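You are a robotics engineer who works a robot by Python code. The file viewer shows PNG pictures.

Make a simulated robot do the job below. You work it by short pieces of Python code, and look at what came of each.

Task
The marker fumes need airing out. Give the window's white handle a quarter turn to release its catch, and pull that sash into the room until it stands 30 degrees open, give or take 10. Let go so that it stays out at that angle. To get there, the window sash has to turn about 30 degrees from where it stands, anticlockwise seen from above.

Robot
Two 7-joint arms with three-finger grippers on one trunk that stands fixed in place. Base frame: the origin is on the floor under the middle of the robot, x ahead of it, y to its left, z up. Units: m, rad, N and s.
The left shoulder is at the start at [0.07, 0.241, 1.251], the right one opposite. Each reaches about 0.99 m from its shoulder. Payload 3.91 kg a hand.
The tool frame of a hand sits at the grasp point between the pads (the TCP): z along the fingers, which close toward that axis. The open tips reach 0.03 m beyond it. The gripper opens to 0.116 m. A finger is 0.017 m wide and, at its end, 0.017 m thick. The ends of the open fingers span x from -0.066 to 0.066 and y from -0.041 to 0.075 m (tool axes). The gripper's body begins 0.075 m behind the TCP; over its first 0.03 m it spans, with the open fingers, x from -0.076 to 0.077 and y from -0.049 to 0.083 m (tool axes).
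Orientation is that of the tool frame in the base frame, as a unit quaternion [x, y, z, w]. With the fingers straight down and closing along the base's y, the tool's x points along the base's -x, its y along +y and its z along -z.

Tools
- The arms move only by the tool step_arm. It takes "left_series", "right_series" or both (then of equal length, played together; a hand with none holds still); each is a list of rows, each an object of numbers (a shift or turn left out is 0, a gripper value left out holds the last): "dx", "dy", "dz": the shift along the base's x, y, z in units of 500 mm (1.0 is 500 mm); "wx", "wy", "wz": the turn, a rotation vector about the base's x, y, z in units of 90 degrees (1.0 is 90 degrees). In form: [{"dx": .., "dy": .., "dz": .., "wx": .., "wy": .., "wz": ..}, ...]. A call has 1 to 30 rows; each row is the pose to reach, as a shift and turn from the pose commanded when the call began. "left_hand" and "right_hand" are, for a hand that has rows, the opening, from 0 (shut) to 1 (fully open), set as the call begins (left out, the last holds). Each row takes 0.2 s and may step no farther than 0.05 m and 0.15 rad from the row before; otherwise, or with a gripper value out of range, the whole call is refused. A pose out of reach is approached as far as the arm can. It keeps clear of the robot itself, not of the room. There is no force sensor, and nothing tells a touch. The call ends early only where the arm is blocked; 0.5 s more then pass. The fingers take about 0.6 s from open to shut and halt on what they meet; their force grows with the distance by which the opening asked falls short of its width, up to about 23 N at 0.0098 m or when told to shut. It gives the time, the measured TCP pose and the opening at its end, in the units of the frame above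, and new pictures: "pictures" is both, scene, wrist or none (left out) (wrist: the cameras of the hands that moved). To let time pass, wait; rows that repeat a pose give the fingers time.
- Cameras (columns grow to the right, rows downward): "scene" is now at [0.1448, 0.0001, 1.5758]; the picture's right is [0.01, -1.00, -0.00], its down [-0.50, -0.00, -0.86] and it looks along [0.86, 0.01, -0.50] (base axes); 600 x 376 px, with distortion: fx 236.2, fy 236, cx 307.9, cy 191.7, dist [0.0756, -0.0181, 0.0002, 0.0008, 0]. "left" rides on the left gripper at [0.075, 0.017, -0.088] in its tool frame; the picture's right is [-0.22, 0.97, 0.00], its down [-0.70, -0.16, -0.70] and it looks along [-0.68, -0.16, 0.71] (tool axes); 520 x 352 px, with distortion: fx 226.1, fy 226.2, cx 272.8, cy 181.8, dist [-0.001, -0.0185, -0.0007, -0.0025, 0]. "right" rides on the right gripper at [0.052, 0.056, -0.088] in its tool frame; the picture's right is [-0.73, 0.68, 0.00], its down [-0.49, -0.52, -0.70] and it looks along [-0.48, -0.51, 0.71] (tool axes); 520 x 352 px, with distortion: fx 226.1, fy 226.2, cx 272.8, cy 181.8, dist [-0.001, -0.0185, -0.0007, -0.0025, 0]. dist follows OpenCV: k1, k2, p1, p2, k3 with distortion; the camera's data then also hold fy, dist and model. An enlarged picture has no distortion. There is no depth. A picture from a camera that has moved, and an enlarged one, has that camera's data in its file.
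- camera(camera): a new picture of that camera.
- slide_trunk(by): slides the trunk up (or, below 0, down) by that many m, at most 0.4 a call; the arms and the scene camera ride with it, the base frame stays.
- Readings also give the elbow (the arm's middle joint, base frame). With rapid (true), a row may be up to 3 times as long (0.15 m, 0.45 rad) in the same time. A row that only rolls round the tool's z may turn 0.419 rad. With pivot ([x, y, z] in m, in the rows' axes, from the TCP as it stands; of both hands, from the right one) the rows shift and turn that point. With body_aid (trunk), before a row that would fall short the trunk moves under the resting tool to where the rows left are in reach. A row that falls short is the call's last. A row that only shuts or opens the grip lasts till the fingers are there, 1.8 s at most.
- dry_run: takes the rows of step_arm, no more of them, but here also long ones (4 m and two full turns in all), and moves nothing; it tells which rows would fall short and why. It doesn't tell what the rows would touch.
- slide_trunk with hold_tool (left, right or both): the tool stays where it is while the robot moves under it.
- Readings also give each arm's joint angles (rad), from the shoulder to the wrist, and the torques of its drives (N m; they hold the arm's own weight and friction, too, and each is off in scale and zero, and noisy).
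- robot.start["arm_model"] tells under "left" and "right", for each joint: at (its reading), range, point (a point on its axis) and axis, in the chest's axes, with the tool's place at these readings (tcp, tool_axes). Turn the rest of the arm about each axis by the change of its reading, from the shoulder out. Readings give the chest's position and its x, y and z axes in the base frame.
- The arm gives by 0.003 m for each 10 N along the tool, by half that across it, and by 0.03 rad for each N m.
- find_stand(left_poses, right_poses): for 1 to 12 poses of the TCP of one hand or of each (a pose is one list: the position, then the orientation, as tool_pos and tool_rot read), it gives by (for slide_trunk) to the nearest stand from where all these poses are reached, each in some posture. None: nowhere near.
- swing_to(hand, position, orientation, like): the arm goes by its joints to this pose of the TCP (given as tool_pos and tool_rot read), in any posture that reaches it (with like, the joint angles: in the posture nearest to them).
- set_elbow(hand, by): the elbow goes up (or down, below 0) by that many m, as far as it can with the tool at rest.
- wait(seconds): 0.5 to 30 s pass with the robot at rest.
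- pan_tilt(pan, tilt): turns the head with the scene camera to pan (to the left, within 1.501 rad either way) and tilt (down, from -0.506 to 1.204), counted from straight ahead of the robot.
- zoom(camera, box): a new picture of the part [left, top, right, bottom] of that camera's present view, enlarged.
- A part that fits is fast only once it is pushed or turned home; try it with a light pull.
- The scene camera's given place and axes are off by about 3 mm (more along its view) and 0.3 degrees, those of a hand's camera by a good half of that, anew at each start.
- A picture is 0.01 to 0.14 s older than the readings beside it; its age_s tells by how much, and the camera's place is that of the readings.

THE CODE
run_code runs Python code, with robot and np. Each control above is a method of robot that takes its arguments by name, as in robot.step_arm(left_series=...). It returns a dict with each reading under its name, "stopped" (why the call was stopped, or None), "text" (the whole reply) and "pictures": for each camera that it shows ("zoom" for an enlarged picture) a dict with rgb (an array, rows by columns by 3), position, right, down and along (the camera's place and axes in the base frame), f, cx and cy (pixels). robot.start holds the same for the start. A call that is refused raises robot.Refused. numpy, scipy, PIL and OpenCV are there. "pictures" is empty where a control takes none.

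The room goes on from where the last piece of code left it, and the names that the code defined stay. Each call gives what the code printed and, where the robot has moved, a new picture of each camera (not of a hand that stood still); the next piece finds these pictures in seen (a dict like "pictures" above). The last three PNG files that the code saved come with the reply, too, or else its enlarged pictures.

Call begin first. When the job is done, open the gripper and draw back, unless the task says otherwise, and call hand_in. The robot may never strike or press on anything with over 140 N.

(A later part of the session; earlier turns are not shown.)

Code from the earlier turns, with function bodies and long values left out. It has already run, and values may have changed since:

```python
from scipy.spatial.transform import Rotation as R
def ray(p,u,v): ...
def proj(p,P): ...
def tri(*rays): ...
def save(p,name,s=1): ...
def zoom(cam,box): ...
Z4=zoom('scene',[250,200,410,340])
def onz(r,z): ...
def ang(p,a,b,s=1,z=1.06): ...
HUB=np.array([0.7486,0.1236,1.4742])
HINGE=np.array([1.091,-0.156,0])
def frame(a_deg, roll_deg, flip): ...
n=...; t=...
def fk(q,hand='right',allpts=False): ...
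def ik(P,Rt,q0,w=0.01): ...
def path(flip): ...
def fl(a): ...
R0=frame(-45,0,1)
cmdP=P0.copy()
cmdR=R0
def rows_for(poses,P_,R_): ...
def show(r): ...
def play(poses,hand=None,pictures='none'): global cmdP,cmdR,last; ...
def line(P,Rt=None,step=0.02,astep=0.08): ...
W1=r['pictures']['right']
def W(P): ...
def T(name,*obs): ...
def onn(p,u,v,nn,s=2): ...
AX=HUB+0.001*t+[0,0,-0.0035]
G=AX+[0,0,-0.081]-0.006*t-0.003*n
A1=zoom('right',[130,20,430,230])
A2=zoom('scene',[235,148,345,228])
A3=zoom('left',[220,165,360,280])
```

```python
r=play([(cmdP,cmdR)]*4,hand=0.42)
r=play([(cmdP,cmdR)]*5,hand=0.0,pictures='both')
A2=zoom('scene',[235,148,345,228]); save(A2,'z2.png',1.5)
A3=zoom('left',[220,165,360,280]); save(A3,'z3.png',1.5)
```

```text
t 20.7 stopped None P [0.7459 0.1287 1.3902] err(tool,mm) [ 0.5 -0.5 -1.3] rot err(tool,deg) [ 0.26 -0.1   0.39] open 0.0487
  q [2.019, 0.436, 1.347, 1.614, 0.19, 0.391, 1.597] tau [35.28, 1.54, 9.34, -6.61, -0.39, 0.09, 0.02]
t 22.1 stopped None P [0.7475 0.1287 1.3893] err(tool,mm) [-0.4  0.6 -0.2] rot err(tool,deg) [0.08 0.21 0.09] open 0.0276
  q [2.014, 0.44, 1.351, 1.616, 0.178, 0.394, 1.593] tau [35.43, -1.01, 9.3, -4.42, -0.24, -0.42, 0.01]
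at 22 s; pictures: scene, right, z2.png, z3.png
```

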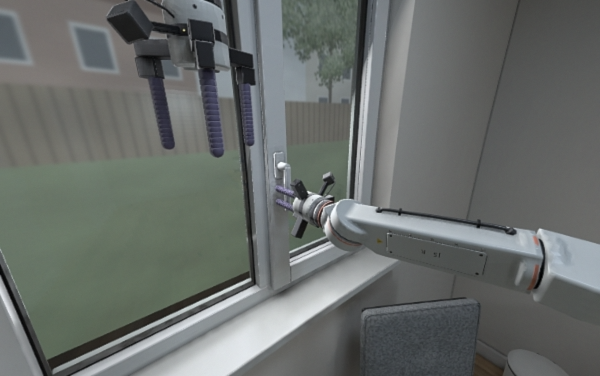

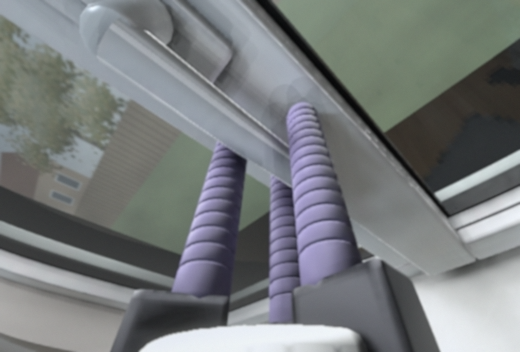

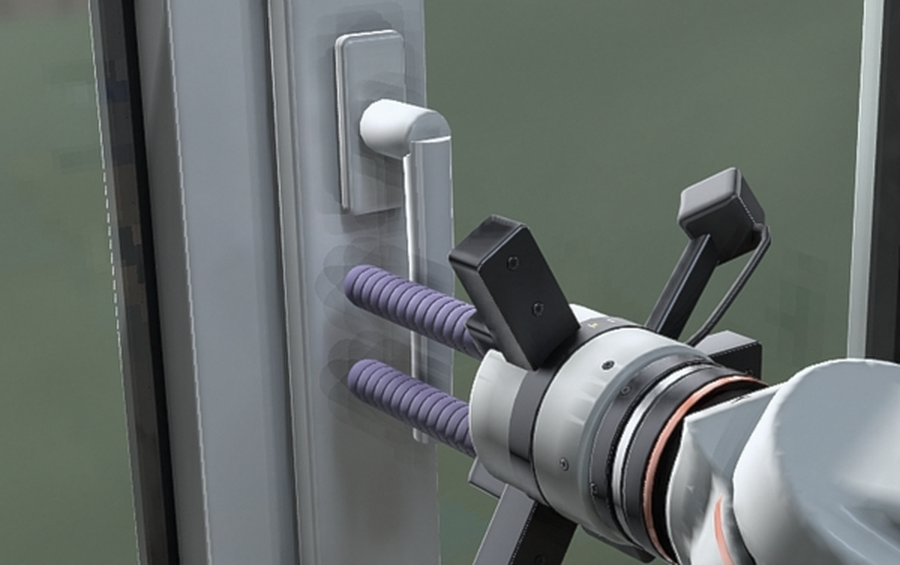

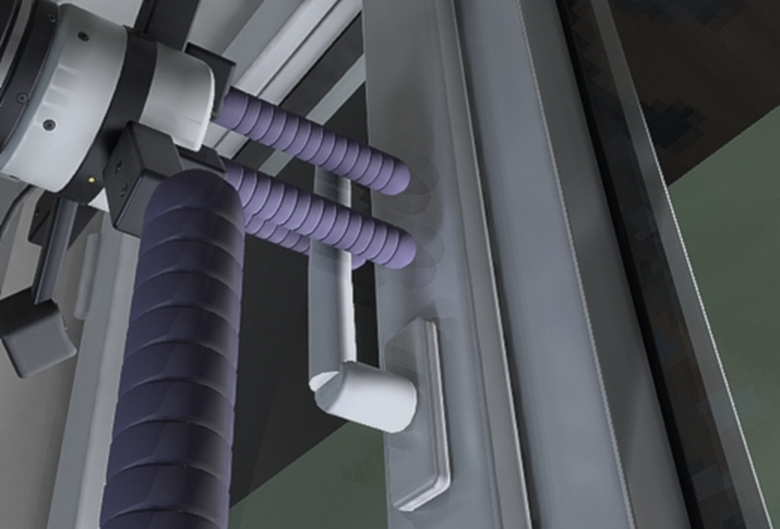

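```python
def pose(h,s=0.0,off=(0,0,0)):
    Rh=R.from_rotvec(n*np.radians(h)); Rs=R.from_euler('z',s,degrees=True)
    P=AX+Rh.apply(G-AX); P=HINGE+Rs.apply(P-HINGE); Rt=Rs*Rh*R0
    return P+Rt.apply(off),Rt
r=play([pose(h) for h in np.arange(2,12.1,2)],pictures='both')
A2=zoom('scene',[235,148,345,228]); save(A2,'z2.png',1.5)
```

```text
t 23.6 stopped None P [0.7493 0.1247 1.3907] err(tool,mm) [  3.  -11.9  -1.7] rot err(tool,deg) [0.92 0.08 3.05] open 0.0295
  q [2.044, 0.438, 1.306, 1.597, 0.145, 0.339, 1.531] tau [33.83, 13.85, 6.08, -18.06, -1.78, 2.19, -1.1]
at 24 s; pictures: scene, right, z2.png
```

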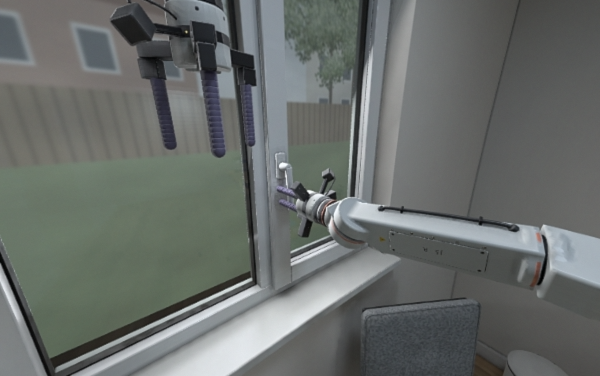

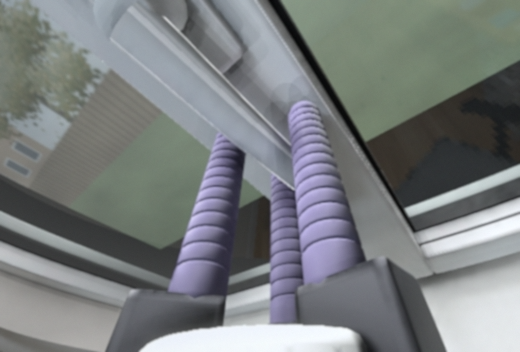

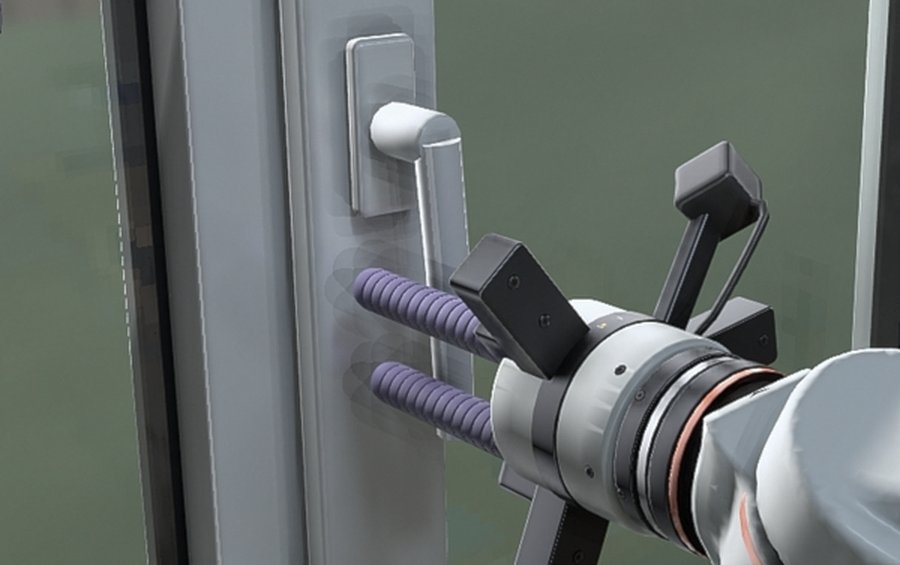

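```python
def jac(q):
    P,M=fk(q); J=np.zeros((6,7))
    for i in range(7):
        dq=np.array(q,float);dq[i]+=1e-5; p,m=fk(dq)
        J[:3,i]=(p-P)/1e-5; J[3:,i]=R.from_matrix(m@M.T).as_rotvec()/1e-5
    return J
tau0=np.array([35.5,0.8,9.35,-5.7,-0.35,0.0,0.0])
def wrench(r,tau0):
    J=jac(r['right_joint angles']); d=np.array(r['right_joint torques'])-tau0
    w=1/np.array([1,1,1,1,.15,.15,.1])
    F=np.linalg.lstsq(J.T*w[:,None],d*w,rcond=None)[0]
    P=np.array(r['right_tool_pos'])
    print('  F(t,n,z)',np.round([F[:3]@t,F[:3]@n,F[2]],1),'M(t,n,z)',np.round([F[3:]@t,F[3:]@n,F[5]],2),'about axis',round((F[3:]+np.cross(P-AX,F[:3]))@n,2))
    return F
wrench(last,tau0); print(last['chest axes'],last['chest position'])
for h in (8,5,3):
    r=play([pose(h)]*2); wrench(r,tau0)
A2=zoom('scene',[235,148,345,228]); save(A2,'z2.png',1.5)
```

```text
F(t,n,z) [23.8 -8.2 -0.1] M(t,n,z) [2.14 1.05 2.47] about axis 2.95
[[1.0, 0.0003, -0.0013], [-0.0003, 1.0, -0.0016], [0.0013, 0.0016, 1.0]] [0.0021, 0.0016, 1.2495]
t 24.3 stopped None P [0.7496 0.1245 1.3905] err(tool,mm) [ 1.7 -6.1 -1.7] rot err(tool,deg) [ 0.51 -0.09  0.51] open 0.0291
  q [2.042, 0.436, 1.311, 1.6, 0.155, 0.354, 1.538] tau [32.57, 8.42, 6.66, -13.53, -0.67, 1.38, -0.3]
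  F(t,n,z) [15.8 -8.4 -0.8] M(t,n,z) [0.78 0.27 1.88] about axis 1.54
t 25.0 stopped None P [0.7508 0.125  1.3886] err(tool,mm) [-0.7 -1.6 -0.5] rot err(tool,deg) [ 0.01 -0.21  0.26] open 0.0278
  q [2.035, 0.438, 1.321, 1.606, 0.171, 0.374, 1.553] tau [33.83, 2.85, 8.57, -8.3, -0.7, 0.36, -0.25]
  F(t,n,z) [ 5.1 -4.4 -1.5] M(t,n,z) [0.88 0.24 0.64] about axis 0.66
t 25.6 stopped None P [0.7509 0.1249 1.3886] err(tool,mm) [-1.   1.4 -0.5] rot err(tool,deg) [-0.07 -0.04 -0.49] open 0.0278
  q [2.026, 0.44, 1.333, 1.609, 0.171, 0.38, 1.56] tau [33.77, 0.3, 8.78, -4.89, -0.14, 0.02, 0.25]
  F(t,n,z) [-0.7  0.4 -3. ] M(t,n,z) [ 0.77 -0.26 -0.03] about axis -0.31
at 26 s; pictures: scene, right, z2.png
```

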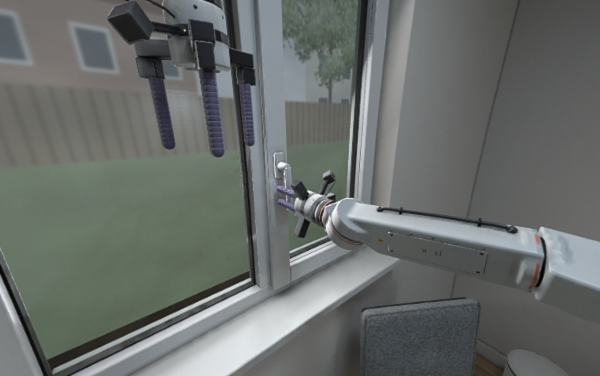

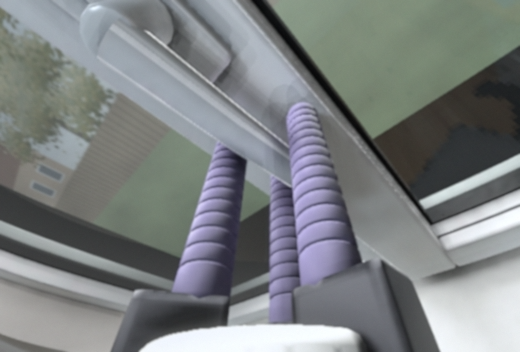

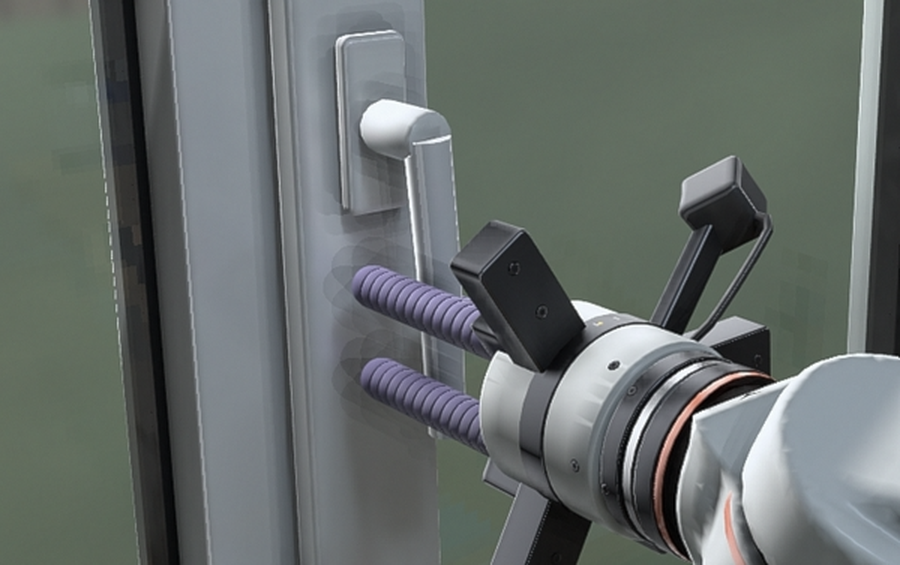

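```python
def hang(r):
    d=np.array(r['right_tool_pos'])-AX; g=G-AX
    return np.degrees(np.arctan2(d@t,-d[2])-np.arctan2(g@t,-g[2]))
for h in (1,-1,-3,-5,-7,-9):
    r=play([pose(h)]*2); F=wrench(r,tau0); P=np.array(r['right_tool_pos'])
    m=(F[3:]+np.cross(P-AX,F[:3]))@n
    print('  cmd',h,'meas',round(hang(r),1))
    if abs(m)>2: break
A2=zoom('scene',[235,148,345,228]); save(A2,'z2.png',1.5)
```

```text
t 26.0 stopped None P [0.7509 0.125  1.3888] err(tool,mm) [-0.9  4.2 -0.4] rot err(tool,deg) [-0.25 -0.02 -1.8 ] open 0.0271
  q [2.026, 0.44, 1.335, 1.611, 0.176, 0.387, 1.562] tau [32.28, -3.02, 9.86, -1.95, 0.13, -0.39, 0.62]
  F(t,n,z) [-6.3  0.8 -5.8] M(t,n,z) [ 1.65 -0.63 -0.57] about axis -1.15
  cmd 1 meas 4.0
t 26.7 stopped None P [0.7504 0.1259 1.3898] err(tool,mm) [ 0.1  6.1 -0.1] rot err(tool,deg) [-0.28  0.08 -2.08] open 0.0282
  q [2.021, 0.438, 1.344, 1.614, 0.183, 0.4, 1.574] tau [33.97, -7.08, 10.69, 1.47, 0.35, -1.25, 0.81]
  F(t,n,z) [-13.    2.5  -4.8] M(t,n,z) [ 1.02 -0.81 -1.  ] about axis -1.85
  cmd -1 meas 3.3
t 27.3 stopped None P [0.75   0.1263 1.3903] err(tool,mm) [ 0.6  8.3 -0.1] rot err(tool,deg) [-0.43  0.08 -1.98] open 0.0289
  q [2.014, 0.44, 1.356, 1.616, 0.197, 0.405, 1.588] tau [33.44, -9.03, 10.34, 4.18, 0.7, -1.45, 0.73]
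  F(t,n,z) [-17.5   6.5  -5.7] M(t,n,z) [ 0.01 -0.74 -1.82] about axis -2.14
  cmd -3 meas 2.9
at 27 s; pictures: scene, right, z2.png
```

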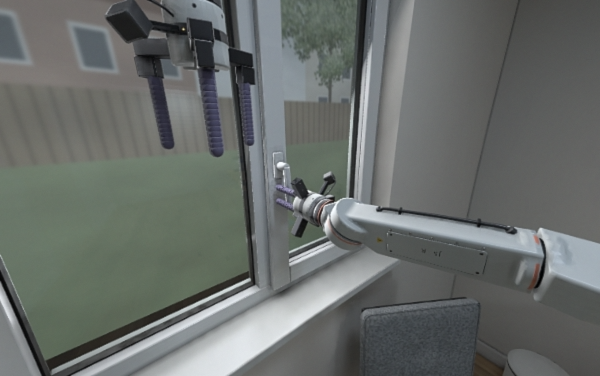

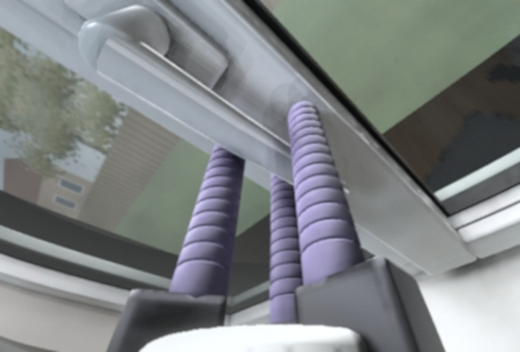

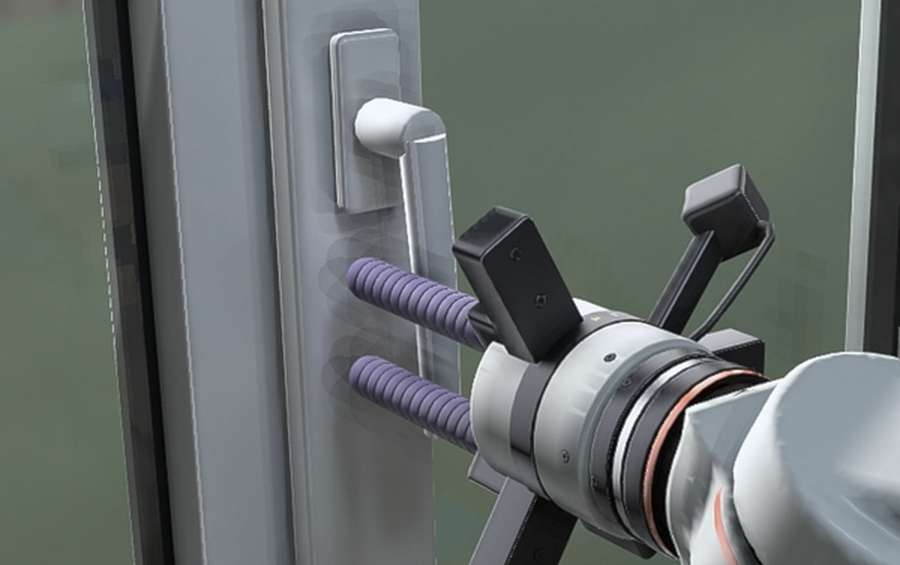

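```python
def pose2(h,hr,s=0.0,off=(0,0,0)):
    return pose(h,s,off)[0],pose(hr,s)[1]
def mom(r):
    F=wrench(r,tau0); P=np.array(r['right_tool_pos'])
    return (F[3:]+np.cross(P-AX,F[:3]))@n
play([pose2(0,0),pose2(3,3),pose2(6,4.5),pose2(9,5.5)])
for h in (12,15,18,21,24):
    r=play([pose2(h-1.5,h-6.5),pose2(h,h-5)]); m=mom(r)
    print('  cmd',h,'meas',round(hang(r),1))
    if abs(m)>4.5 or r['stopped']: break
A2=zoom('scene',[235,148,345,228]); save(A2,'z2.png',1.5)
```

```text
t 28.5 stopped None P [0.7517 0.1248 1.3905] err(tool,mm) [ 1.4 -6.3  0. ] rot err(tool,deg) [0.28 0.23 1.37] open 0.0276
  q [2.016, 0.445, 1.339, 1.604, 0.164, 0.368, 1.553] tau [35.09, 7.0, 8.34, -12.03, -1.34, 1.16, -0.51]
t 29.2 stopped None P [0.7517 0.1249 1.3905] err(tool,mm) [  1.6 -10.6   0.1] rot err(tool,deg) [ 0.11 -0.03  2.45] open 0.0276
  q [2.021, 0.443, 1.332, 1.6, 0.171, 0.361, 1.55] tau [35.04, 10.31, 6.56, -15.93, -1.46, 1.65, -0.94]
  F(t,n,z) [18.8 -9.6  1.9] M(t,n,z) [0.65 0.94 1.85] about axis 2.45
  cmd 12 meas 4.4
t 30.2 stopped None P [0.7522 0.1245 1.391 ] err(tool,mm) [  2.6 -14.    0.2] rot err(tool,deg) [ 0.88 -0.11  2.35] open 0.0286
  q [2.033, 0.442, 1.314, 1.592, 0.164, 0.333, 1.531] tau [34.67, 15.06, 6.85, -20.02, -1.75, 2.5, -0.97]
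  F(t,n,z) [ 26.4 -11.1   2.3] M(t,n,z) [1.92 0.91 2.76] about axis 3.02
  cmd 15 meas 4.9
t 30.9 stopped None P [0.7544 0.1229 1.3897] err(tool,mm) [  1.5 -15.8   0.6] rot err(tool,deg) [ 1.01 -0.14  2.21] open 0.029
  q [2.046, 0.443, 1.297, 1.585, 0.152, 0.314, 1.51] tau [37.02, 16.6, 5.87, -21.52, -1.16, 2.48, -0.88]
  F(t,n,z) [ 29.9 -11.    8.6] M(t,n,z) [-1.41  0.9   3.43] about axis 3.35
  cmd 18 meas 6.8
t 31.7 stopped None P [0.7578 0.1184 1.3906] err(tool,mm) [  1.7 -14.3  -0.2] rot err(tool,deg) [ 1.05 -0.22  2.18] open 0.029
  q [2.058, 0.442, 1.279, 1.578, 0.14, 0.3, 1.487] tau [36.47, 17.75, 6.67, -22.96, -1.45, 2.92, -0.88]
  F(t,n,z) [ 31.9 -12.9   7.3] M(t,n,z) [0.34 0.83 3.62] about axis 3.45
  cmd 21 meas 10.8
t 32.6 stopped None P [0.7611 0.1153 1.3903] err(tool,mm) [  0.7 -14.3  -0. ] rot err(tool,deg) [ 1.17 -0.21  2.09] open 0.029
  q [2.066, 0.442, 1.265, 1.571, 0.122, 0.288, 1.464] tau [36.66, 18.43, 6.14, -22.84, -1.41, 3.04, -0.78]
  F(t,n,z) [ 32.2 -10.5   6.5] M(t,n,z) [0.83 0.73 3.7 ] about axis 3.41
  cmd 24 meas 13.9
at 33 s; pictures: scene, right, left, z2.png
```

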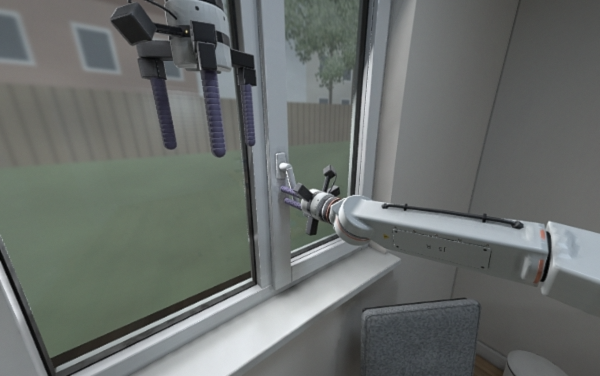

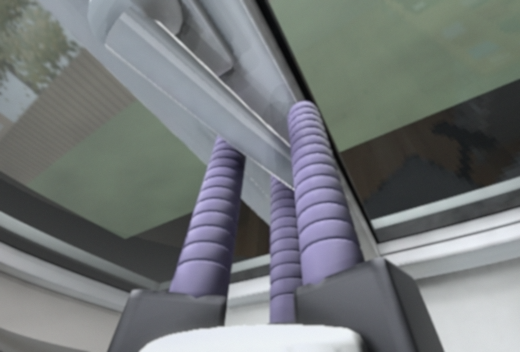

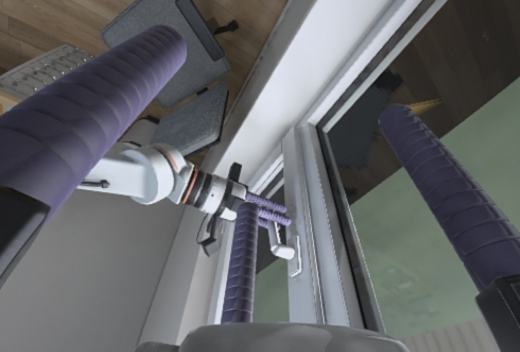

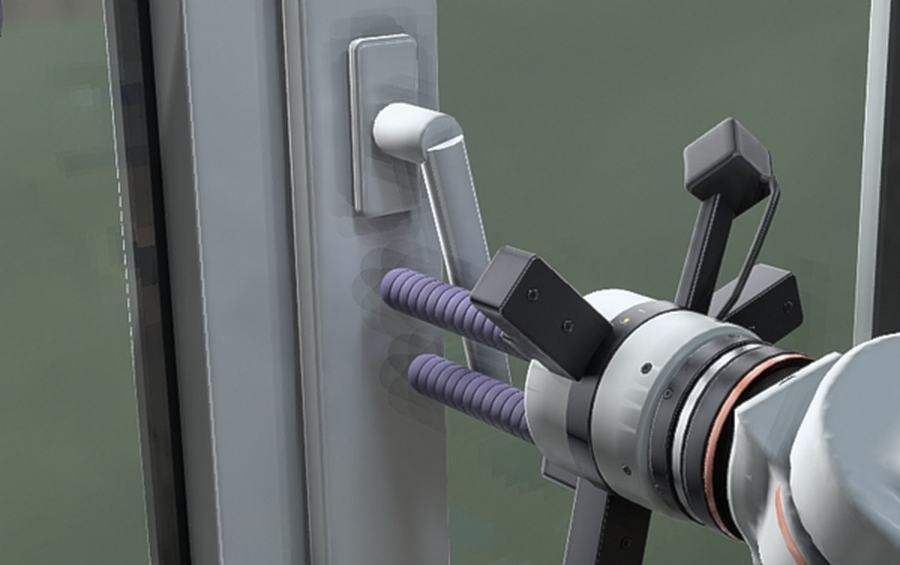

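```python
hc=24
while hc<66:
    r=play([pose2(hc+k,hc+k-5) for k in (2,4,6)]); hc+=6; m=mom(r)
    print('  cmd',hc,'meas',round(hang(r),1),'radius',round(np.linalg.norm(np.cross(np.array(r['right_tool_pos'])-AX,n))*1000,1))
    if abs(m)>5 or r['stopped'] or hc-hang(r)>15: break
A2=zoom('scene',[235,138,345,218]); save(A2,'z2.png',1.5)
```

```text
t 33.7 stopped None P [0.7656 0.1116 1.3931] err(tool,mm) [  2.6 -16.2   0.5] rot err(tool,deg) [ 0.94 -0.29  2.06] open 0.0294
  q [2.086, 0.442, 1.237, 1.557, 0.089, 0.265, 1.422] tau [41.41, 16.96, 7.05, -24.97, -1.13, 3.05, -0.78]
  F(t,n,z) [ 32.9 -18.2  16.9] M(t,n,z) [-2.82  0.82  3.59] about axis 3.7
  cmd 30 meas 18.3 radius 80.0
t 34.7 stopped None P [0.7713 0.1057 1.3945] err(tool,mm) [  1.6 -16.6   0.4] rot err(tool,deg) [ 1.22 -0.32  1.82] open 0.0294
  q [2.107, 0.436, 1.21, 1.541, 0.058, 0.243, 1.381] tau [43.65, 18.28, 8.64, -25.41, -1.38, 3.39, -0.66]
  F(t,n,z) [ 32.6 -14.2  17.8] M(t,n,z) [-1.16  0.67  3.79] about axis 3.65
  cmd 36 meas 24.2 radius 81.1
t 35.8 stopped None P [0.7754 0.1014 1.3977] err(tool,mm) [  2.7 -18.1   0.3] rot err(tool,deg) [ 1.21 -0.23  1.95] open 0.0294
  q [2.124, 0.435, 1.187, 1.524, 0.024, 0.215, 1.339] tau [45.64, 17.9, 9.34, -26.33, -1.31, 3.51, -0.77]
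  F(t,n,z) [ 32.6 -16.3  22.4] M(t,n,z) [-2.78  0.81  3.43] about axis 3.94
  cmd 42 meas 29.0 radius 80.4
t 36.9 stopped None P [0.782  0.0961 1.4011] err(tool,mm) [  1.6 -17.8   1.2] rot err(tool,deg) [ 1.19 -0.36  1.93] open 0.0294
  q [2.145, 0.428, 1.162, 1.508, -0.009, 0.194, 1.3] tau [49.07, 15.61, 9.81, -26.85, -1.1, 3.58, -0.67]
  F(t,n,z) [ 30.  -20.7  29.2] M(t,n,z) [-5.35  0.79  2.35] about axis 4.1
  cmd 48 meas 35.4 radius 81.3
t 37.8 stopped None P [0.7867 0.0913 1.4064] err(tool,mm) [  2.2 -17.6   1.1] rot err(tool,deg) [ 1.41 -0.17  1.86] open 0.0294
  q [2.159, 0.426, 1.145, 1.491, -0.045, 0.168, 1.26] tau [48.18, 16.32, 10.72, -27.73, -1.33, 3.87, -0.7]
  F(t,n,z) [ 32.5 -22.6  27.3] M(t,n,z) [-3.18  0.76  3.45] about axis 4.17
  cmd 54 meas 41.4 radius 80.7
t 38.9 stopped None P [0.7897 0.0861 1.4123] err(tool,mm) [  3.  -17.6  -0.5] rot err(tool,deg) [ 1.41 -0.17  1.6 ] open 0.0294
  q [2.176, 0.421, 1.126, 1.471, -0.084, 0.147, 1.216] tau [51.57, 15.89, 12.47, -28.03, -1.2, 3.97, -0.65]
  F(t,n,z) [ 29.8 -21.2  33.2] M(t,n,z) [-4.98  0.74  2.47] about axis 4.29
  cmd 60 meas 47.3 radius 79.9
t 39.9 stopped None P [0.795  0.0818 1.4177] err(tool,mm) [  1.8 -17.7   0.3] rot err(tool,deg) [ 1.39 -0.21  1.85] open 0.0294
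  q [2.194, 0.415, 1.108, 1.459, -0.119, 0.129, 1.178] tau [53.63, 13.67, 11.81, -27.67, -1.16, 4.02, -0.63]
  F(t,n,z) [ 25.6 -22.6  37. ] M(t,n,z) [-7.13  0.84  0.44] about axis 4.46
  cmd 66 meas 53.4 radius 81.1
at 40 s; pictures: scene, right, z2.png
```

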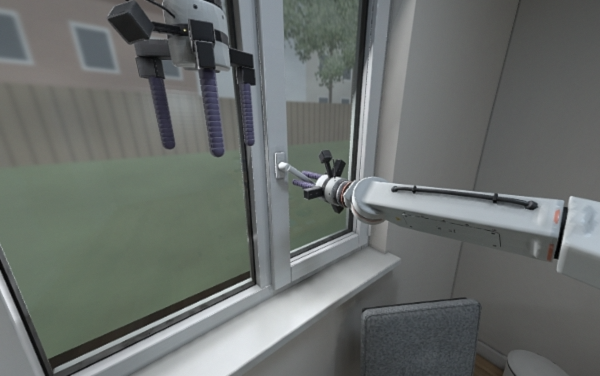

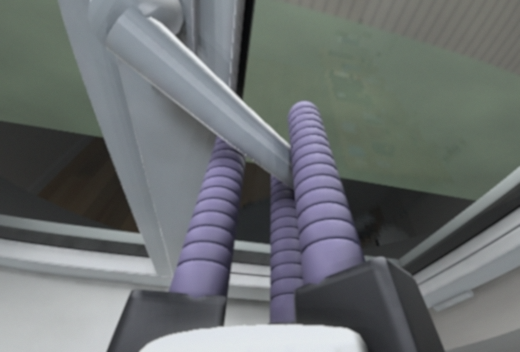

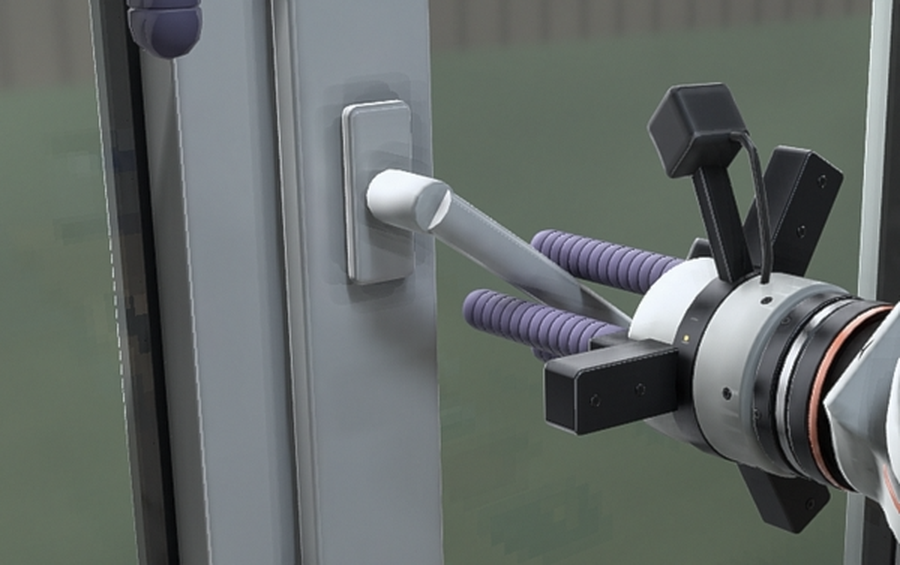

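```python
while hc<96:
    r=play([pose2(hc+k,hc+k-6) for k in (2,4,6)]); hc+=6; m=mom(r)
    print('  cmd',hc,'meas',round(hang(r),1),'radius',round(np.linalg.norm(np.cross(np.array(r['right_tool_pos'])-AX,n))*1000,1))
    if r['stopped'] or hc-hang(r)>16 or hang(r)>86: break
A2=zoom('scene',[245,128,355,198]); save(A2,'z2.png',2)
```

```text
t 40.8 stopped None P [0.7985 0.0781 1.4256] err(tool,mm) [  2.1 -16.7   0.1] rot err(tool,deg) [ 1.41 -0.14  1.42] open 0.0287
  q [2.204, 0.41, 1.101, 1.436, -0.155, 0.103, 1.143] tau [54.37, 14.56, 12.63, -28.2, -1.03, 4.36, -0.59]
  F(t,n,z) [ 24.5 -20.7  39.2] M(t,n,z) [-7.86  0.82 -0.69] about axis 4.52
  cmd 72 meas 60.1 radius 80.3
t 41.7 stopped None P [0.8013 0.0744 1.4326] err(tool,mm) [  1.8 -16.8  -0.5] rot err(tool,deg) [ 1.44 -0.11  1.67] open 0.0287
  q [2.222, 0.403, 1.086, 1.422, -0.19, 0.089, 1.103] tau [55.9, 12.72, 13.39, -27.93, -1.04, 4.42, -0.58]
  F(t,n,z) [ 20.4 -22.1  42. ] M(t,n,z) [-8.9   0.84 -2.38] about axis 4.6
  cmd 78 meas 66.0 radius 80.6
t 42.8 stopped None P [0.8038 0.0721 1.4409] err(tool,mm) [  2.2 -16.2  -0.4] rot err(tool,deg) [ 1.43 -0.03  1.65] open 0.0284
  q [2.236, 0.4, 1.079, 1.403, -0.229, 0.063, 1.063] tau [56.54, 10.22, 14.67, -27.58, -0.98, 4.26, -0.55]
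  F(t,n,z) [ 16.4 -26.   45.2] M(t,n,z) [-10.39   0.85  -4.22] about axis 4.7
  cmd 84 meas 72.4 radius 80.2
t 43.8 stopped None P [0.8053 0.0714 1.4483] err(tool,mm) [  3.3 -16.8   0.2] rot err(tool,deg) [1.49 0.08 1.81] open 0.0284
  q [2.25, 0.391, 1.07, 1.388, -0.265, 0.047, 1.023] tau [58.39, 9.21, 14.74, -25.85, -0.9, 4.29, -0.49]
  F(t,n,z) [  6.6 -18.4  46.4] M(t,n,z) [-12.06   0.91  -8.79] about axis 4.59
  cmd 90 meas 77.8 radius 79.2
t 44.8 stopped None P [0.8067 0.069  1.4568] err(tool,mm) [  2.5 -16.4  -0.5] rot err(tool,deg) [1.48 0.1  1.67] open 0.0279
  q [2.265, 0.384, 1.059, 1.375, -0.309, 0.04, 0.977] tau [58.4, 7.8, 14.92, -25.15, -0.81, 4.26, -0.53]
  F(t,n,z) [  2.  -18.2  46. ] M(t,n,z) [-12.15   0.85 -11.08] about axis 4.49
  cmd 96 meas 84.2 radius 79.9
at 45 s; pictures: scene, right, z2.png
```

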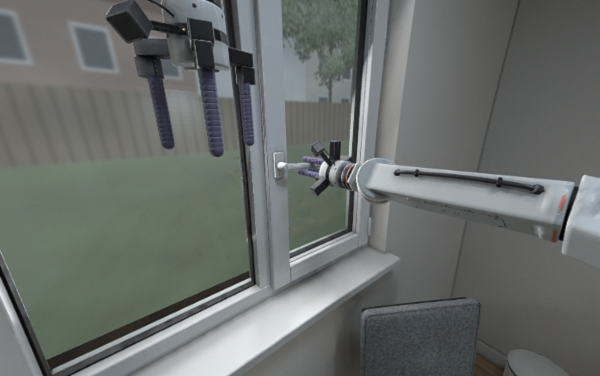

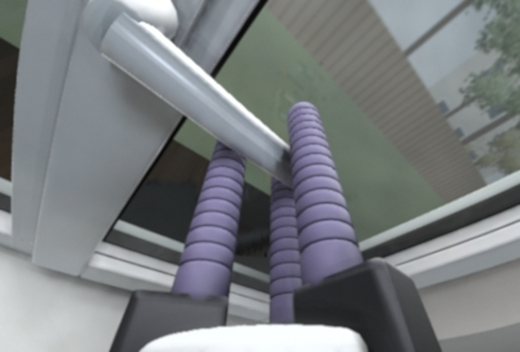

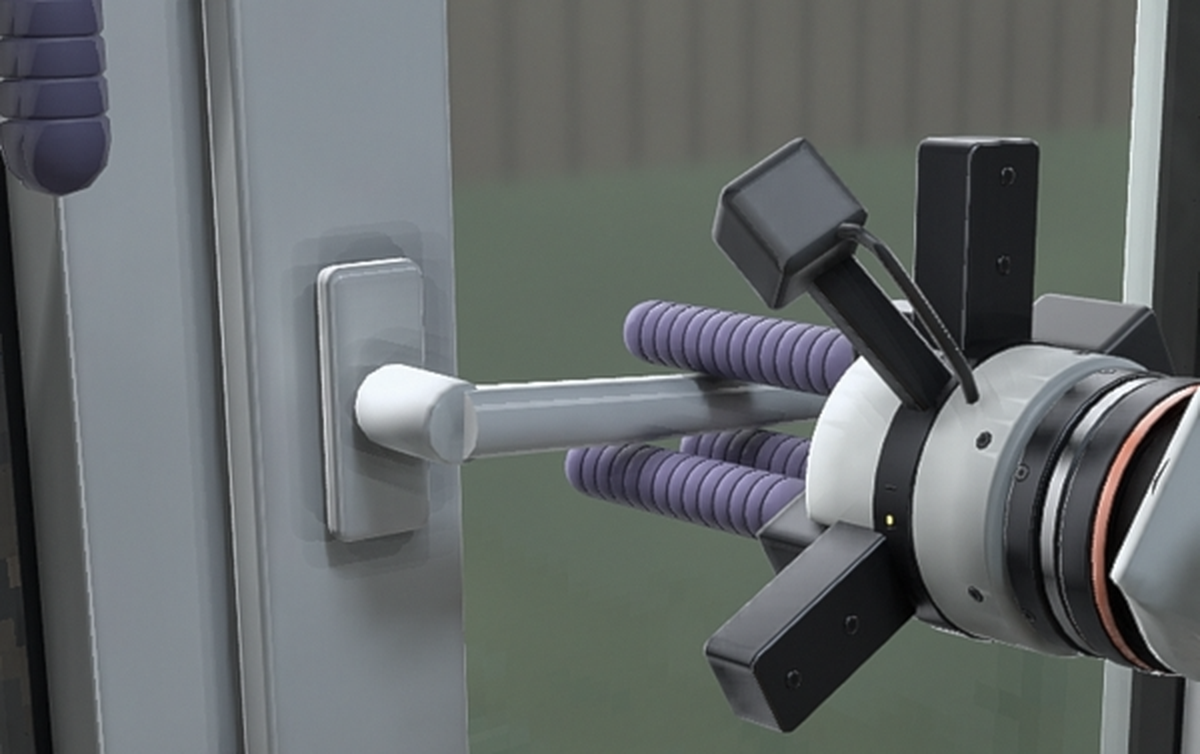

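```python
def lever_ang(p,a,b,s=2):
    A=onn(p,*a,-0.004,s);B=onn(p,*b,-0.004,s); d=B-A; return A,B,np.degrees(np.arctan2(d[0],-d[2]))
print(lever_ang(A2,(478,385),(690,373)),lever_ang(A2,(478,458),(690,434)))
for hc in (99,101,103):
    r=play([pose2(hc,hc-6)]*2); m=mom(r)
    print('  cmd',hc,'meas',round(hang(r),1))
    if hang(r)>91: break
r=play([pose2(98,94),pose2(94,92),pose2(91,90.5),pose2(91,90.5)]); mom(r); print(hang(r))
A2=zoom('scene',[245,128,355,198]); save(A2,'z2.png',2)
```

```text
(array([ 7.6, -4. ,  4.8]), array([74.4, -4. , -0.1]), np.float64(85.80467970221346)) (array([  7.1,  -4. , -13.3]), array([ 74.4,  -4. , -16.3]), np.float64(87.44764303766179))
t 45.4 stopped None P [0.8075 0.0691 1.4611] err(tool,mm) [  2.6 -16.2   0.1] rot err(tool,deg) [1.19 0.03 2.07] open 0.0279
  q [2.272, 0.382, 1.058, 1.372, -0.328, 0.038, 0.956] tau [57.71, 7.1, 14.0, -23.92, -0.77, 3.99, -0.53]
  F(t,n,z) [ -1.9 -15.4  44.1] M(t,n,z) [-12.45   0.83 -12.97] about axis 4.31
  cmd 99 meas 87.3
t 45.9 stopped None P [0.8067 0.0701 1.4614] err(tool,mm) [  4.4 -18.6   0.3] rot err(tool,deg) [1.42 0.24 2.74] open 0.0279
  q [2.274, 0.38, 1.058, 1.367, -0.333, 0.026, 0.949] tau [62.55, 7.06, 15.54, -26.1, -1.33, 4.29, -0.88]
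  F(t,n,z) [ -5.2 -16.3  51.9] M(t,n,z) [-14.69   1.4  -15.74] about axis 5.39
  cmd 101 meas 87.4
t 46.4 stopped None P [0.8065 0.0702 1.4612] err(tool,mm) [  5.2 -21.4   0.2] rot err(tool,deg) [1.46 0.42 4.02] open 0.0283
  q [2.276, 0.379, 1.056, 1.367, -0.34, 0.023, 0.942] tau [66.02, 8.87, 17.33, -28.92, -1.78, 4.79, -1.18]
  F(t,n,z) [ -2.1 -17.5  57.2] M(t,n,z) [-14.69   1.76 -14.85] about axis 6.19
  cmd 103 meas 87.3
t 47.6 stopped None P [0.8068 0.07   1.4617] err(tool,mm) [ 3.1 -4.4  0.3] rot err(tool,deg) [0.42 0.21 0.24] open 0.0273
  q [2.248, 0.391, 1.084, 1.368, -0.33, 0.044, 0.942] tau [40.88, 2.63, 9.66, -14.35, -0.05, 1.73, 0.05]
  F(t,n,z) [  4.5 -17.3  17.2] M(t,n,z) [-5.44 -0.04 -4.53] about axis 1.35
87.65900875753702
at 48 s; pictures: scene, right, z2.png
```

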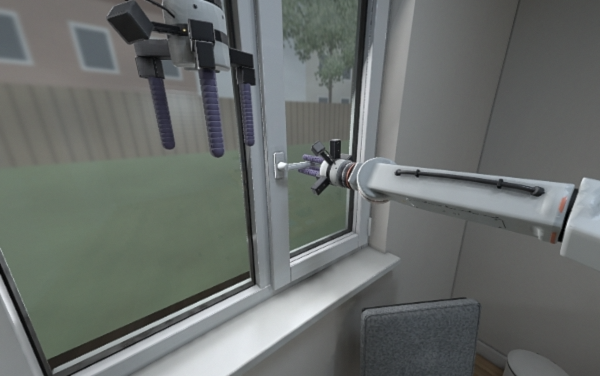

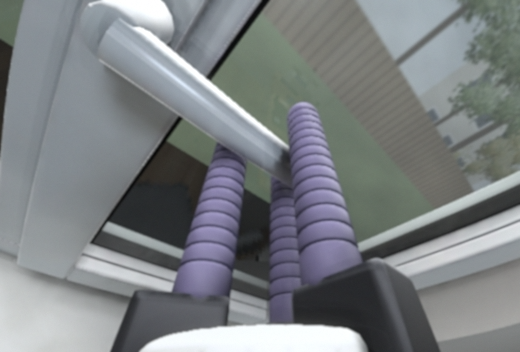

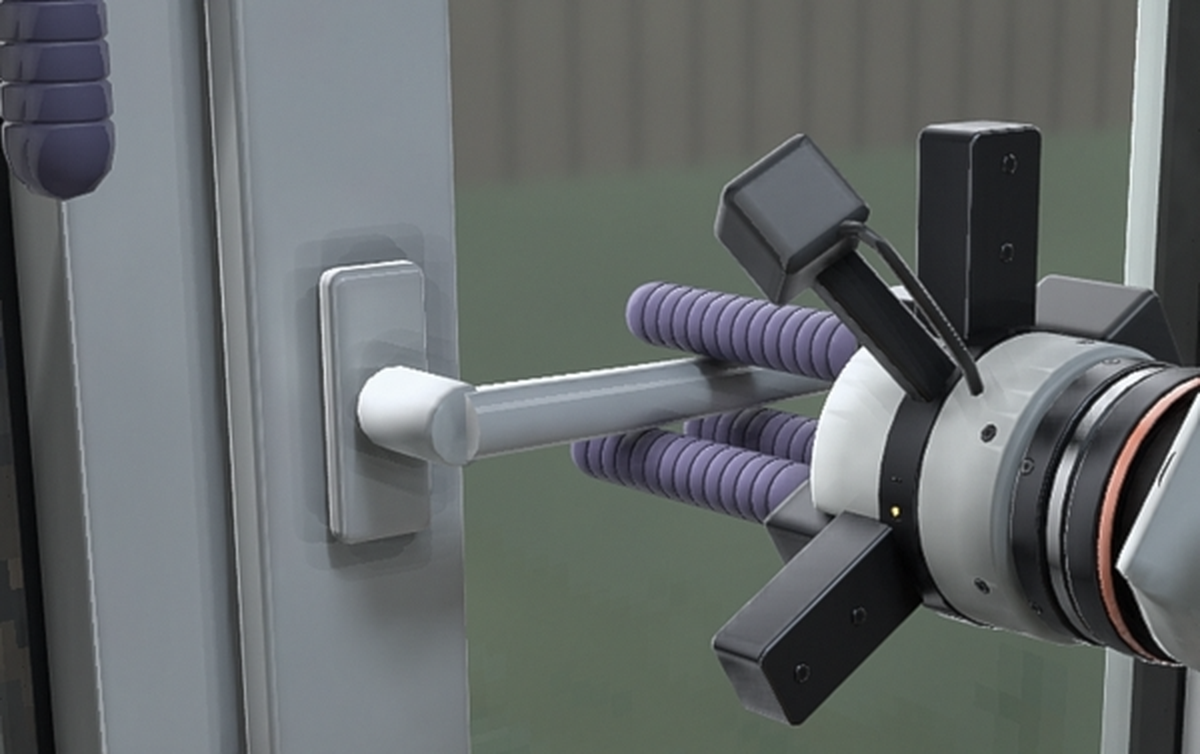

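```python
print(lever_ang(A2,(478,387),(690,356)),lever_ang(A2,(478,460),(690,416)))
Pg=np.array([0.8068,0.0700,1.4622]); Rg=pose(90)[1]
def sp(s,off=(0,0,0)):
    Rs=R.from_euler('z',s,degrees=True); Rt=Rs*Rg
    return HINGE+Rs.apply(Pg-HINGE)+Rt.apply(off),Rt
def sang(r):
    a=np.array(r['right_tool_pos'])-HINGE;b=Pg-HINGE
    return np.degrees(np.arctan2(a[1],a[0])-np.arctan2(b[1],b[0]))
r=play([sp(0)]*3); tau0=np.array(r['right_joint torques'])
B0=robot.camera(camera='right')['pictures']['right']
for s in (1,2,3):
    r=play([sp(s-0.5),sp(s)]); wrench(r,tau0); print('  cmd',s,'meas',round(sang(r),2))
    if s-sang(r)>1.6: break
A2=zoom('scene',[245,128,355,198]); save(A2,'z2.png',2)
```

```text
(array([ 6.9, -4. ,  5. ]), array([73.7, -4. ,  5. ]), np.float64(90.0)) (array([  6.3,  -4. , -13.1]), array([ 73.7,  -4. , -10.8]), np.float64(91.95443881749013))
t 48.3 stopped None P [0.8068 0.07   1.4616] err(tool,mm) [-0.  -0.6  0. ] rot err(tool,deg) [-0.    0.28 -0.  ] open 0.0273
  q [2.244, 0.391, 1.087, 1.368, -0.328, 0.047, 0.941] tau [35.46, 0.21, 8.72, -9.16, -0.04, 0.48, 0.12]
t 49.1 stopped None P [0.8034 0.0641 1.4623] err(tool,mm) [-1.   0.1 -0.3] rot err(tool,deg) [-0.    0.16 -0.  ] open 0.0273
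  q [2.229, 0.419, 1.117, 1.382, -0.339, 0.026, 0.932] tau [35.32, -2.11, 7.84, -6.67, -0.03, 0.58, 0.05]
  F(t,n,z) [-9.5  4.4 -2.3] M(t,n,z) [-0.92  0.07 -4.35] about axis -0.19
  cmd 1 meas 1.07
t 49.9 stopped None P [0.8004 0.0595 1.4614] err(tool,mm) [-1.3 -0.8  0.6] rot err(tool,deg) [-0.03  0.1  -0.08] open 0.0271
  q [2.217, 0.443, 1.141, 1.395, -0.346, 0.005, 0.925] tau [34.69, -1.87, 8.65, -6.2, -0.13, 0.56, 0.0]
  F(t,n,z) [-6.9  4.6 -4.6] M(t,n,z) [ 1.07  0.07 -1.81] about axis -0.37
  cmd 2 meas 1.93
t 50.7 stopped None P [0.7955 0.0535 1.4604] err(tool,mm) [-1.  -1.8 -0.9] rot err(tool,deg) [ 0.03 -0.02  0.08] open 0.0271
  q [2.199, 0.468, 1.169, 1.407, -0.353, -0.019, 0.918] tau [34.05, -3.21, 9.07, -4.89, -0.04, -0.17, 0.04]
  F(t,n,z) [-6.4  3.5 -5.5] M(t,n,z) [ 1.4  -0.01 -0.07] about axis -0.53
  cmd 3 meas 3.16
at 51 s; pictures: scene, right, z2.png
```

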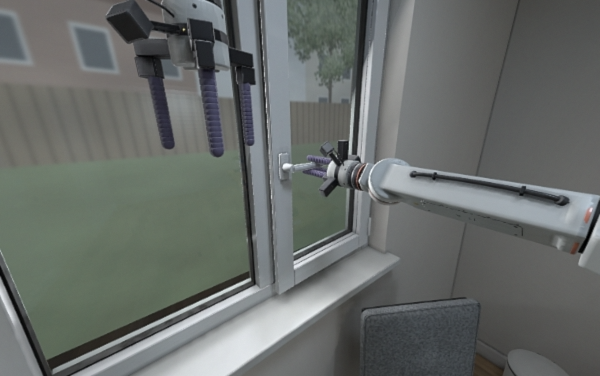

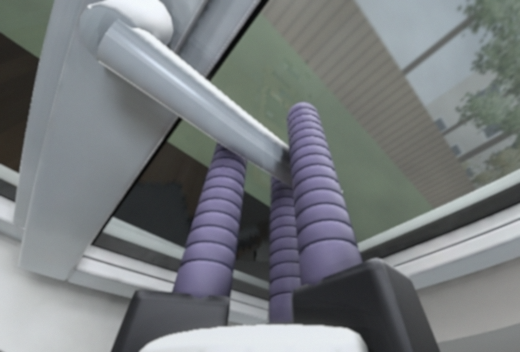

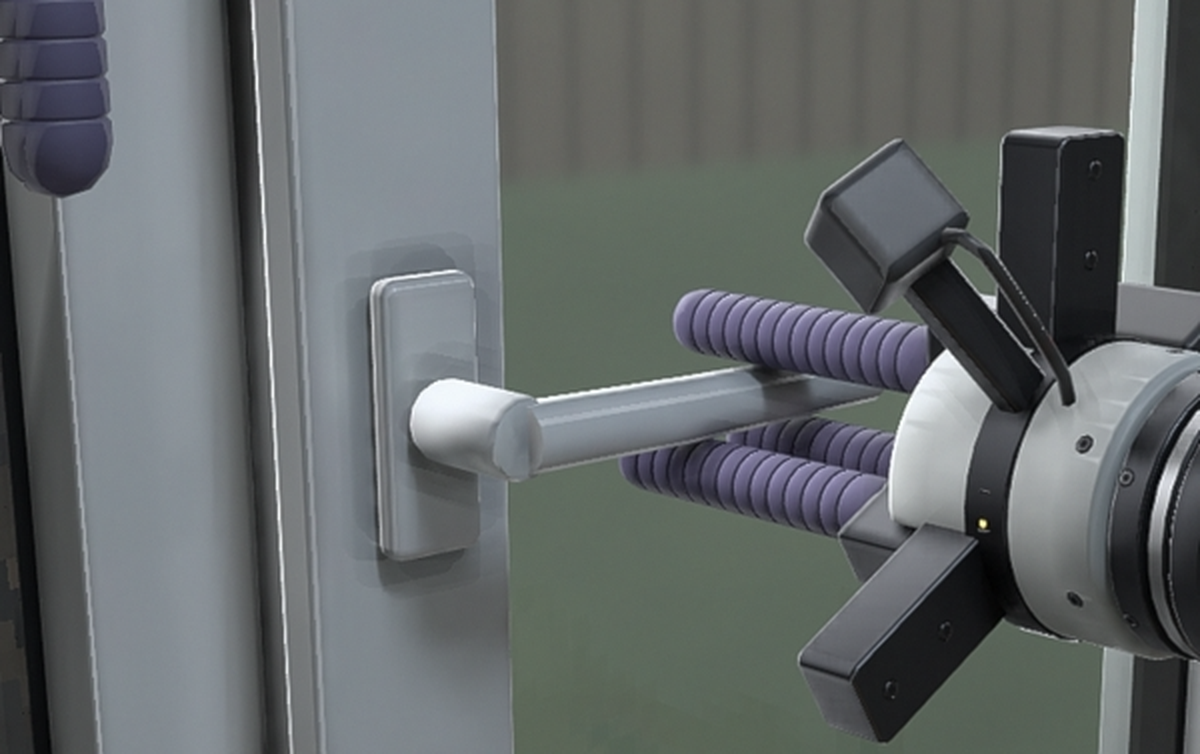

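```python
L0=robot.start['pictures']['left'];S0=robot.start['pictures']['scene'];RR0=robot.start['pictures']['right']
print('chair top L',tri(ray(S0,339,241),ray(L0,226,87)))
print('chair top R',tri(ray(S0,436,226),ray(L0,140,176),ray(RR0,301,155)))
print(robot.dry_run(right_series=rows_for([sp(s) for s in np.arange(4,31.1,1)],cmdP,cmdR))['text'])
```

```text
chair top L (array([ 0.6032, -0.0193,  1.1376]), [0.061011708111973074, 0.06101170811197311])
chair top R (array([ 0.9156, -0.5013,  0.9653]), [0.007386376363073228, 0.006915425140916425, 0.006020001926964258])
every row is in reach
at 51 s; pictures: scene
```

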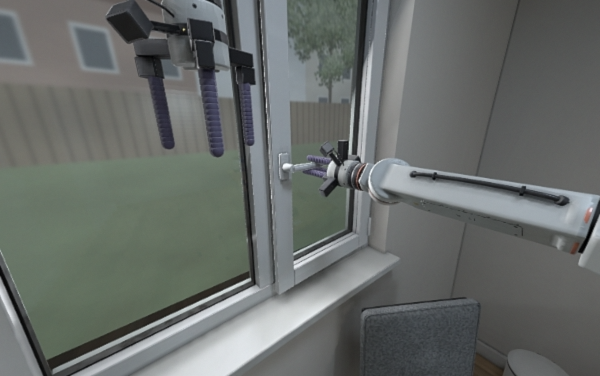

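```python
s=3
while s<30:
    e=min(30,s+4.5)
    r=play([sp(x) for x in np.linspace(s,e,7)[1:]]); s=e
    err=cmdR.inv().apply(np.array(r['right_tool_pos'])-cmdP)
    print('  cmd',s,'meas',round(sang(r),2))
    if r['stopped'] or np.linalg.norm(err)>0.008: break
```

```text
t 52.4 stopped None P [0.7805 0.0287 1.4624] err(tool,mm) [-2.   0.2 -1.3] rot err(tool,deg) [ 0.1  -0.04  0.05] open 0.0271
  q [2.119, 0.569, 1.297, 1.443, -0.356, -0.145, 0.878] tau [33.7, -4.1, 7.69, -2.67, 0.18, 0.09, 0.13]
  cmd 7.5 meas 7.75
t 54.1 stopped None P [0.7669 0.0042 1.4634] err(tool,mm) [-1.7  1.2 -1. ] rot err(tool,deg) [0.02 0.05 0.08] open 0.0271
  q [2.005, 0.653, 1.464, 1.457, -0.419, -0.305, 0.913] tau [35.3, -4.69, 9.77, -2.38, 0.56, 0.14, 0.01]
  cmd 12.0 meas 12.19
t 55.5 stopped None P [ 0.7549 -0.0228  1.4631] err(tool,mm) [-1.8  0.9 -2.2] rot err(tool,deg) [0.12 0.17 0.14] open 0.0271
  q [1.929, 0.71, 1.576, 1.452, -0.337, -0.463, 0.857] tau [35.07, -4.84, 8.72, -2.02, 0.32, 0.3, 0.07]
  cmd 16.5 meas 16.87
t 57.0 stopped None P [ 0.7452 -0.0472  1.4615] err(tool,mm) [-0.6 -0.7 -0.1] rot err(tool,deg) [0.19 0.17 0.12] open 0.0271
  q [1.869, 0.752, 1.658, 1.428, -0.241, -0.625, 0.812] tau [35.67, -3.26, 8.69, 0.75, 0.54, 0.29, 0.05]
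  cmd 21.0 meas 21.03
t 58.5 stopped None P [ 0.7387 -0.0756  1.4623] err(tool,mm) [-1.8  0.1 -0.7] rot err(tool,deg) [0.17 0.2  0.05] open 0.0271
  q [1.829, 0.78, 1.714, 1.382, -0.14, -0.792, 0.785] tau [35.87, -4.68, 8.73, 1.71, 0.63, 0.13, 0.07]
  cmd 25.5 meas 25.64
t 60.1 stopped None P [ 0.7327 -0.1039  1.4632] err(tool,mm) [-1.2  1.  -1.3] rot err(tool,deg) [0.09 0.14 0.07] open 0.0271
  q [1.803, 0.794, 1.752, 1.316, -0.037, -0.969, 0.777] tau [35.63, -2.98, 8.77, 1.86, 0.87, -0.05, 0.04]
  cmd 30 meas 30.22
at 60 s; pictures: scene, right
```

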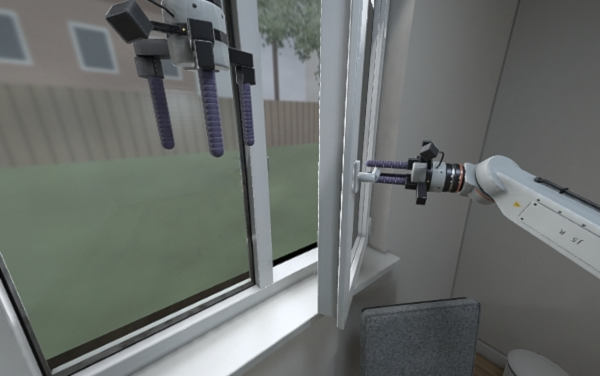

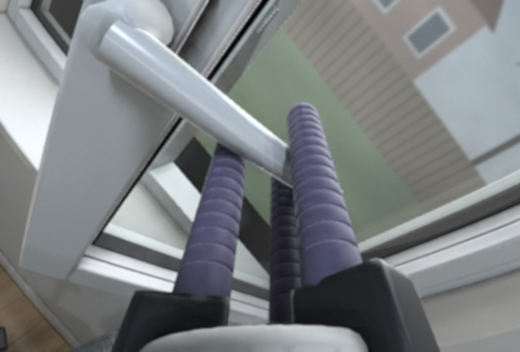

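```python
r=play([(cmdP,cmdR)]*3,hand=0.33)
r=play([(cmdP,cmdR)]*5,hand=0.7,pictures='both')
save(r['pictures']['right'],'w1.png')
r=play(line(cmdP-0.06*cmdR.apply([0,0,1]),step=0.01))
r=play(line(cmdP-0.08*cmdR.apply([0,0,1])+[-0.04,0,0],step=0.02),hand=1.0,pictures='both')
```

```text
t 62.2 stopped None P [ 0.7319 -0.1037  1.4623] err(tool,mm) [-0.4  0.1 -1.3] rot err(tool,deg) [0.11 0.14 0.23] open 0.0382
  q [1.803, 0.792, 1.751, 1.318, -0.035, -0.965, 0.775] tau [36.69, -1.75, 8.63, -1.49, 0.67, 0.73, 0.09]
t 63.5 stopped None P [ 0.7318 -0.1034  1.4622] err(tool,mm) [-0.2 -0.  -1. ] rot err(tool,deg) [-0.05  0.14  0.25] open 0.0816
  q [1.803, 0.792, 1.751, 1.318, -0.035, -0.963, 0.775] tau [35.72, -2.5, 8.47, -0.84, 0.74, 0.74, 0.02]
t 65.3 stopped None P [ 0.7174 -0.1614  1.4611] err(tool,mm) [-1.3 -1.1 -0.8] rot err(tool,deg) [-0.05  0.14  0.25] open 0.0816
  q [1.798, 0.895, 1.77, 1.335, 0.012, -1.066, 0.801] tau [34.44, -3.47, 8.81, -1.02, 0.8, 0.74, 0.08]
t 67.5 stopped None P [ 0.6554 -0.2385  1.4625] err(tool,mm) [ 0.   0.3 -0.9] rot err(tool,deg) [-0.17  0.13 -0.06] open 0.1154
  q [1.815, 1.119, 1.772, 1.484, 0.089, -1.154, 0.827] tau [28.53, -5.64, 8.73, -1.52, 0.77, 0.79, 0.04]
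at 68 s; pictures: scene, right, w1.png
```

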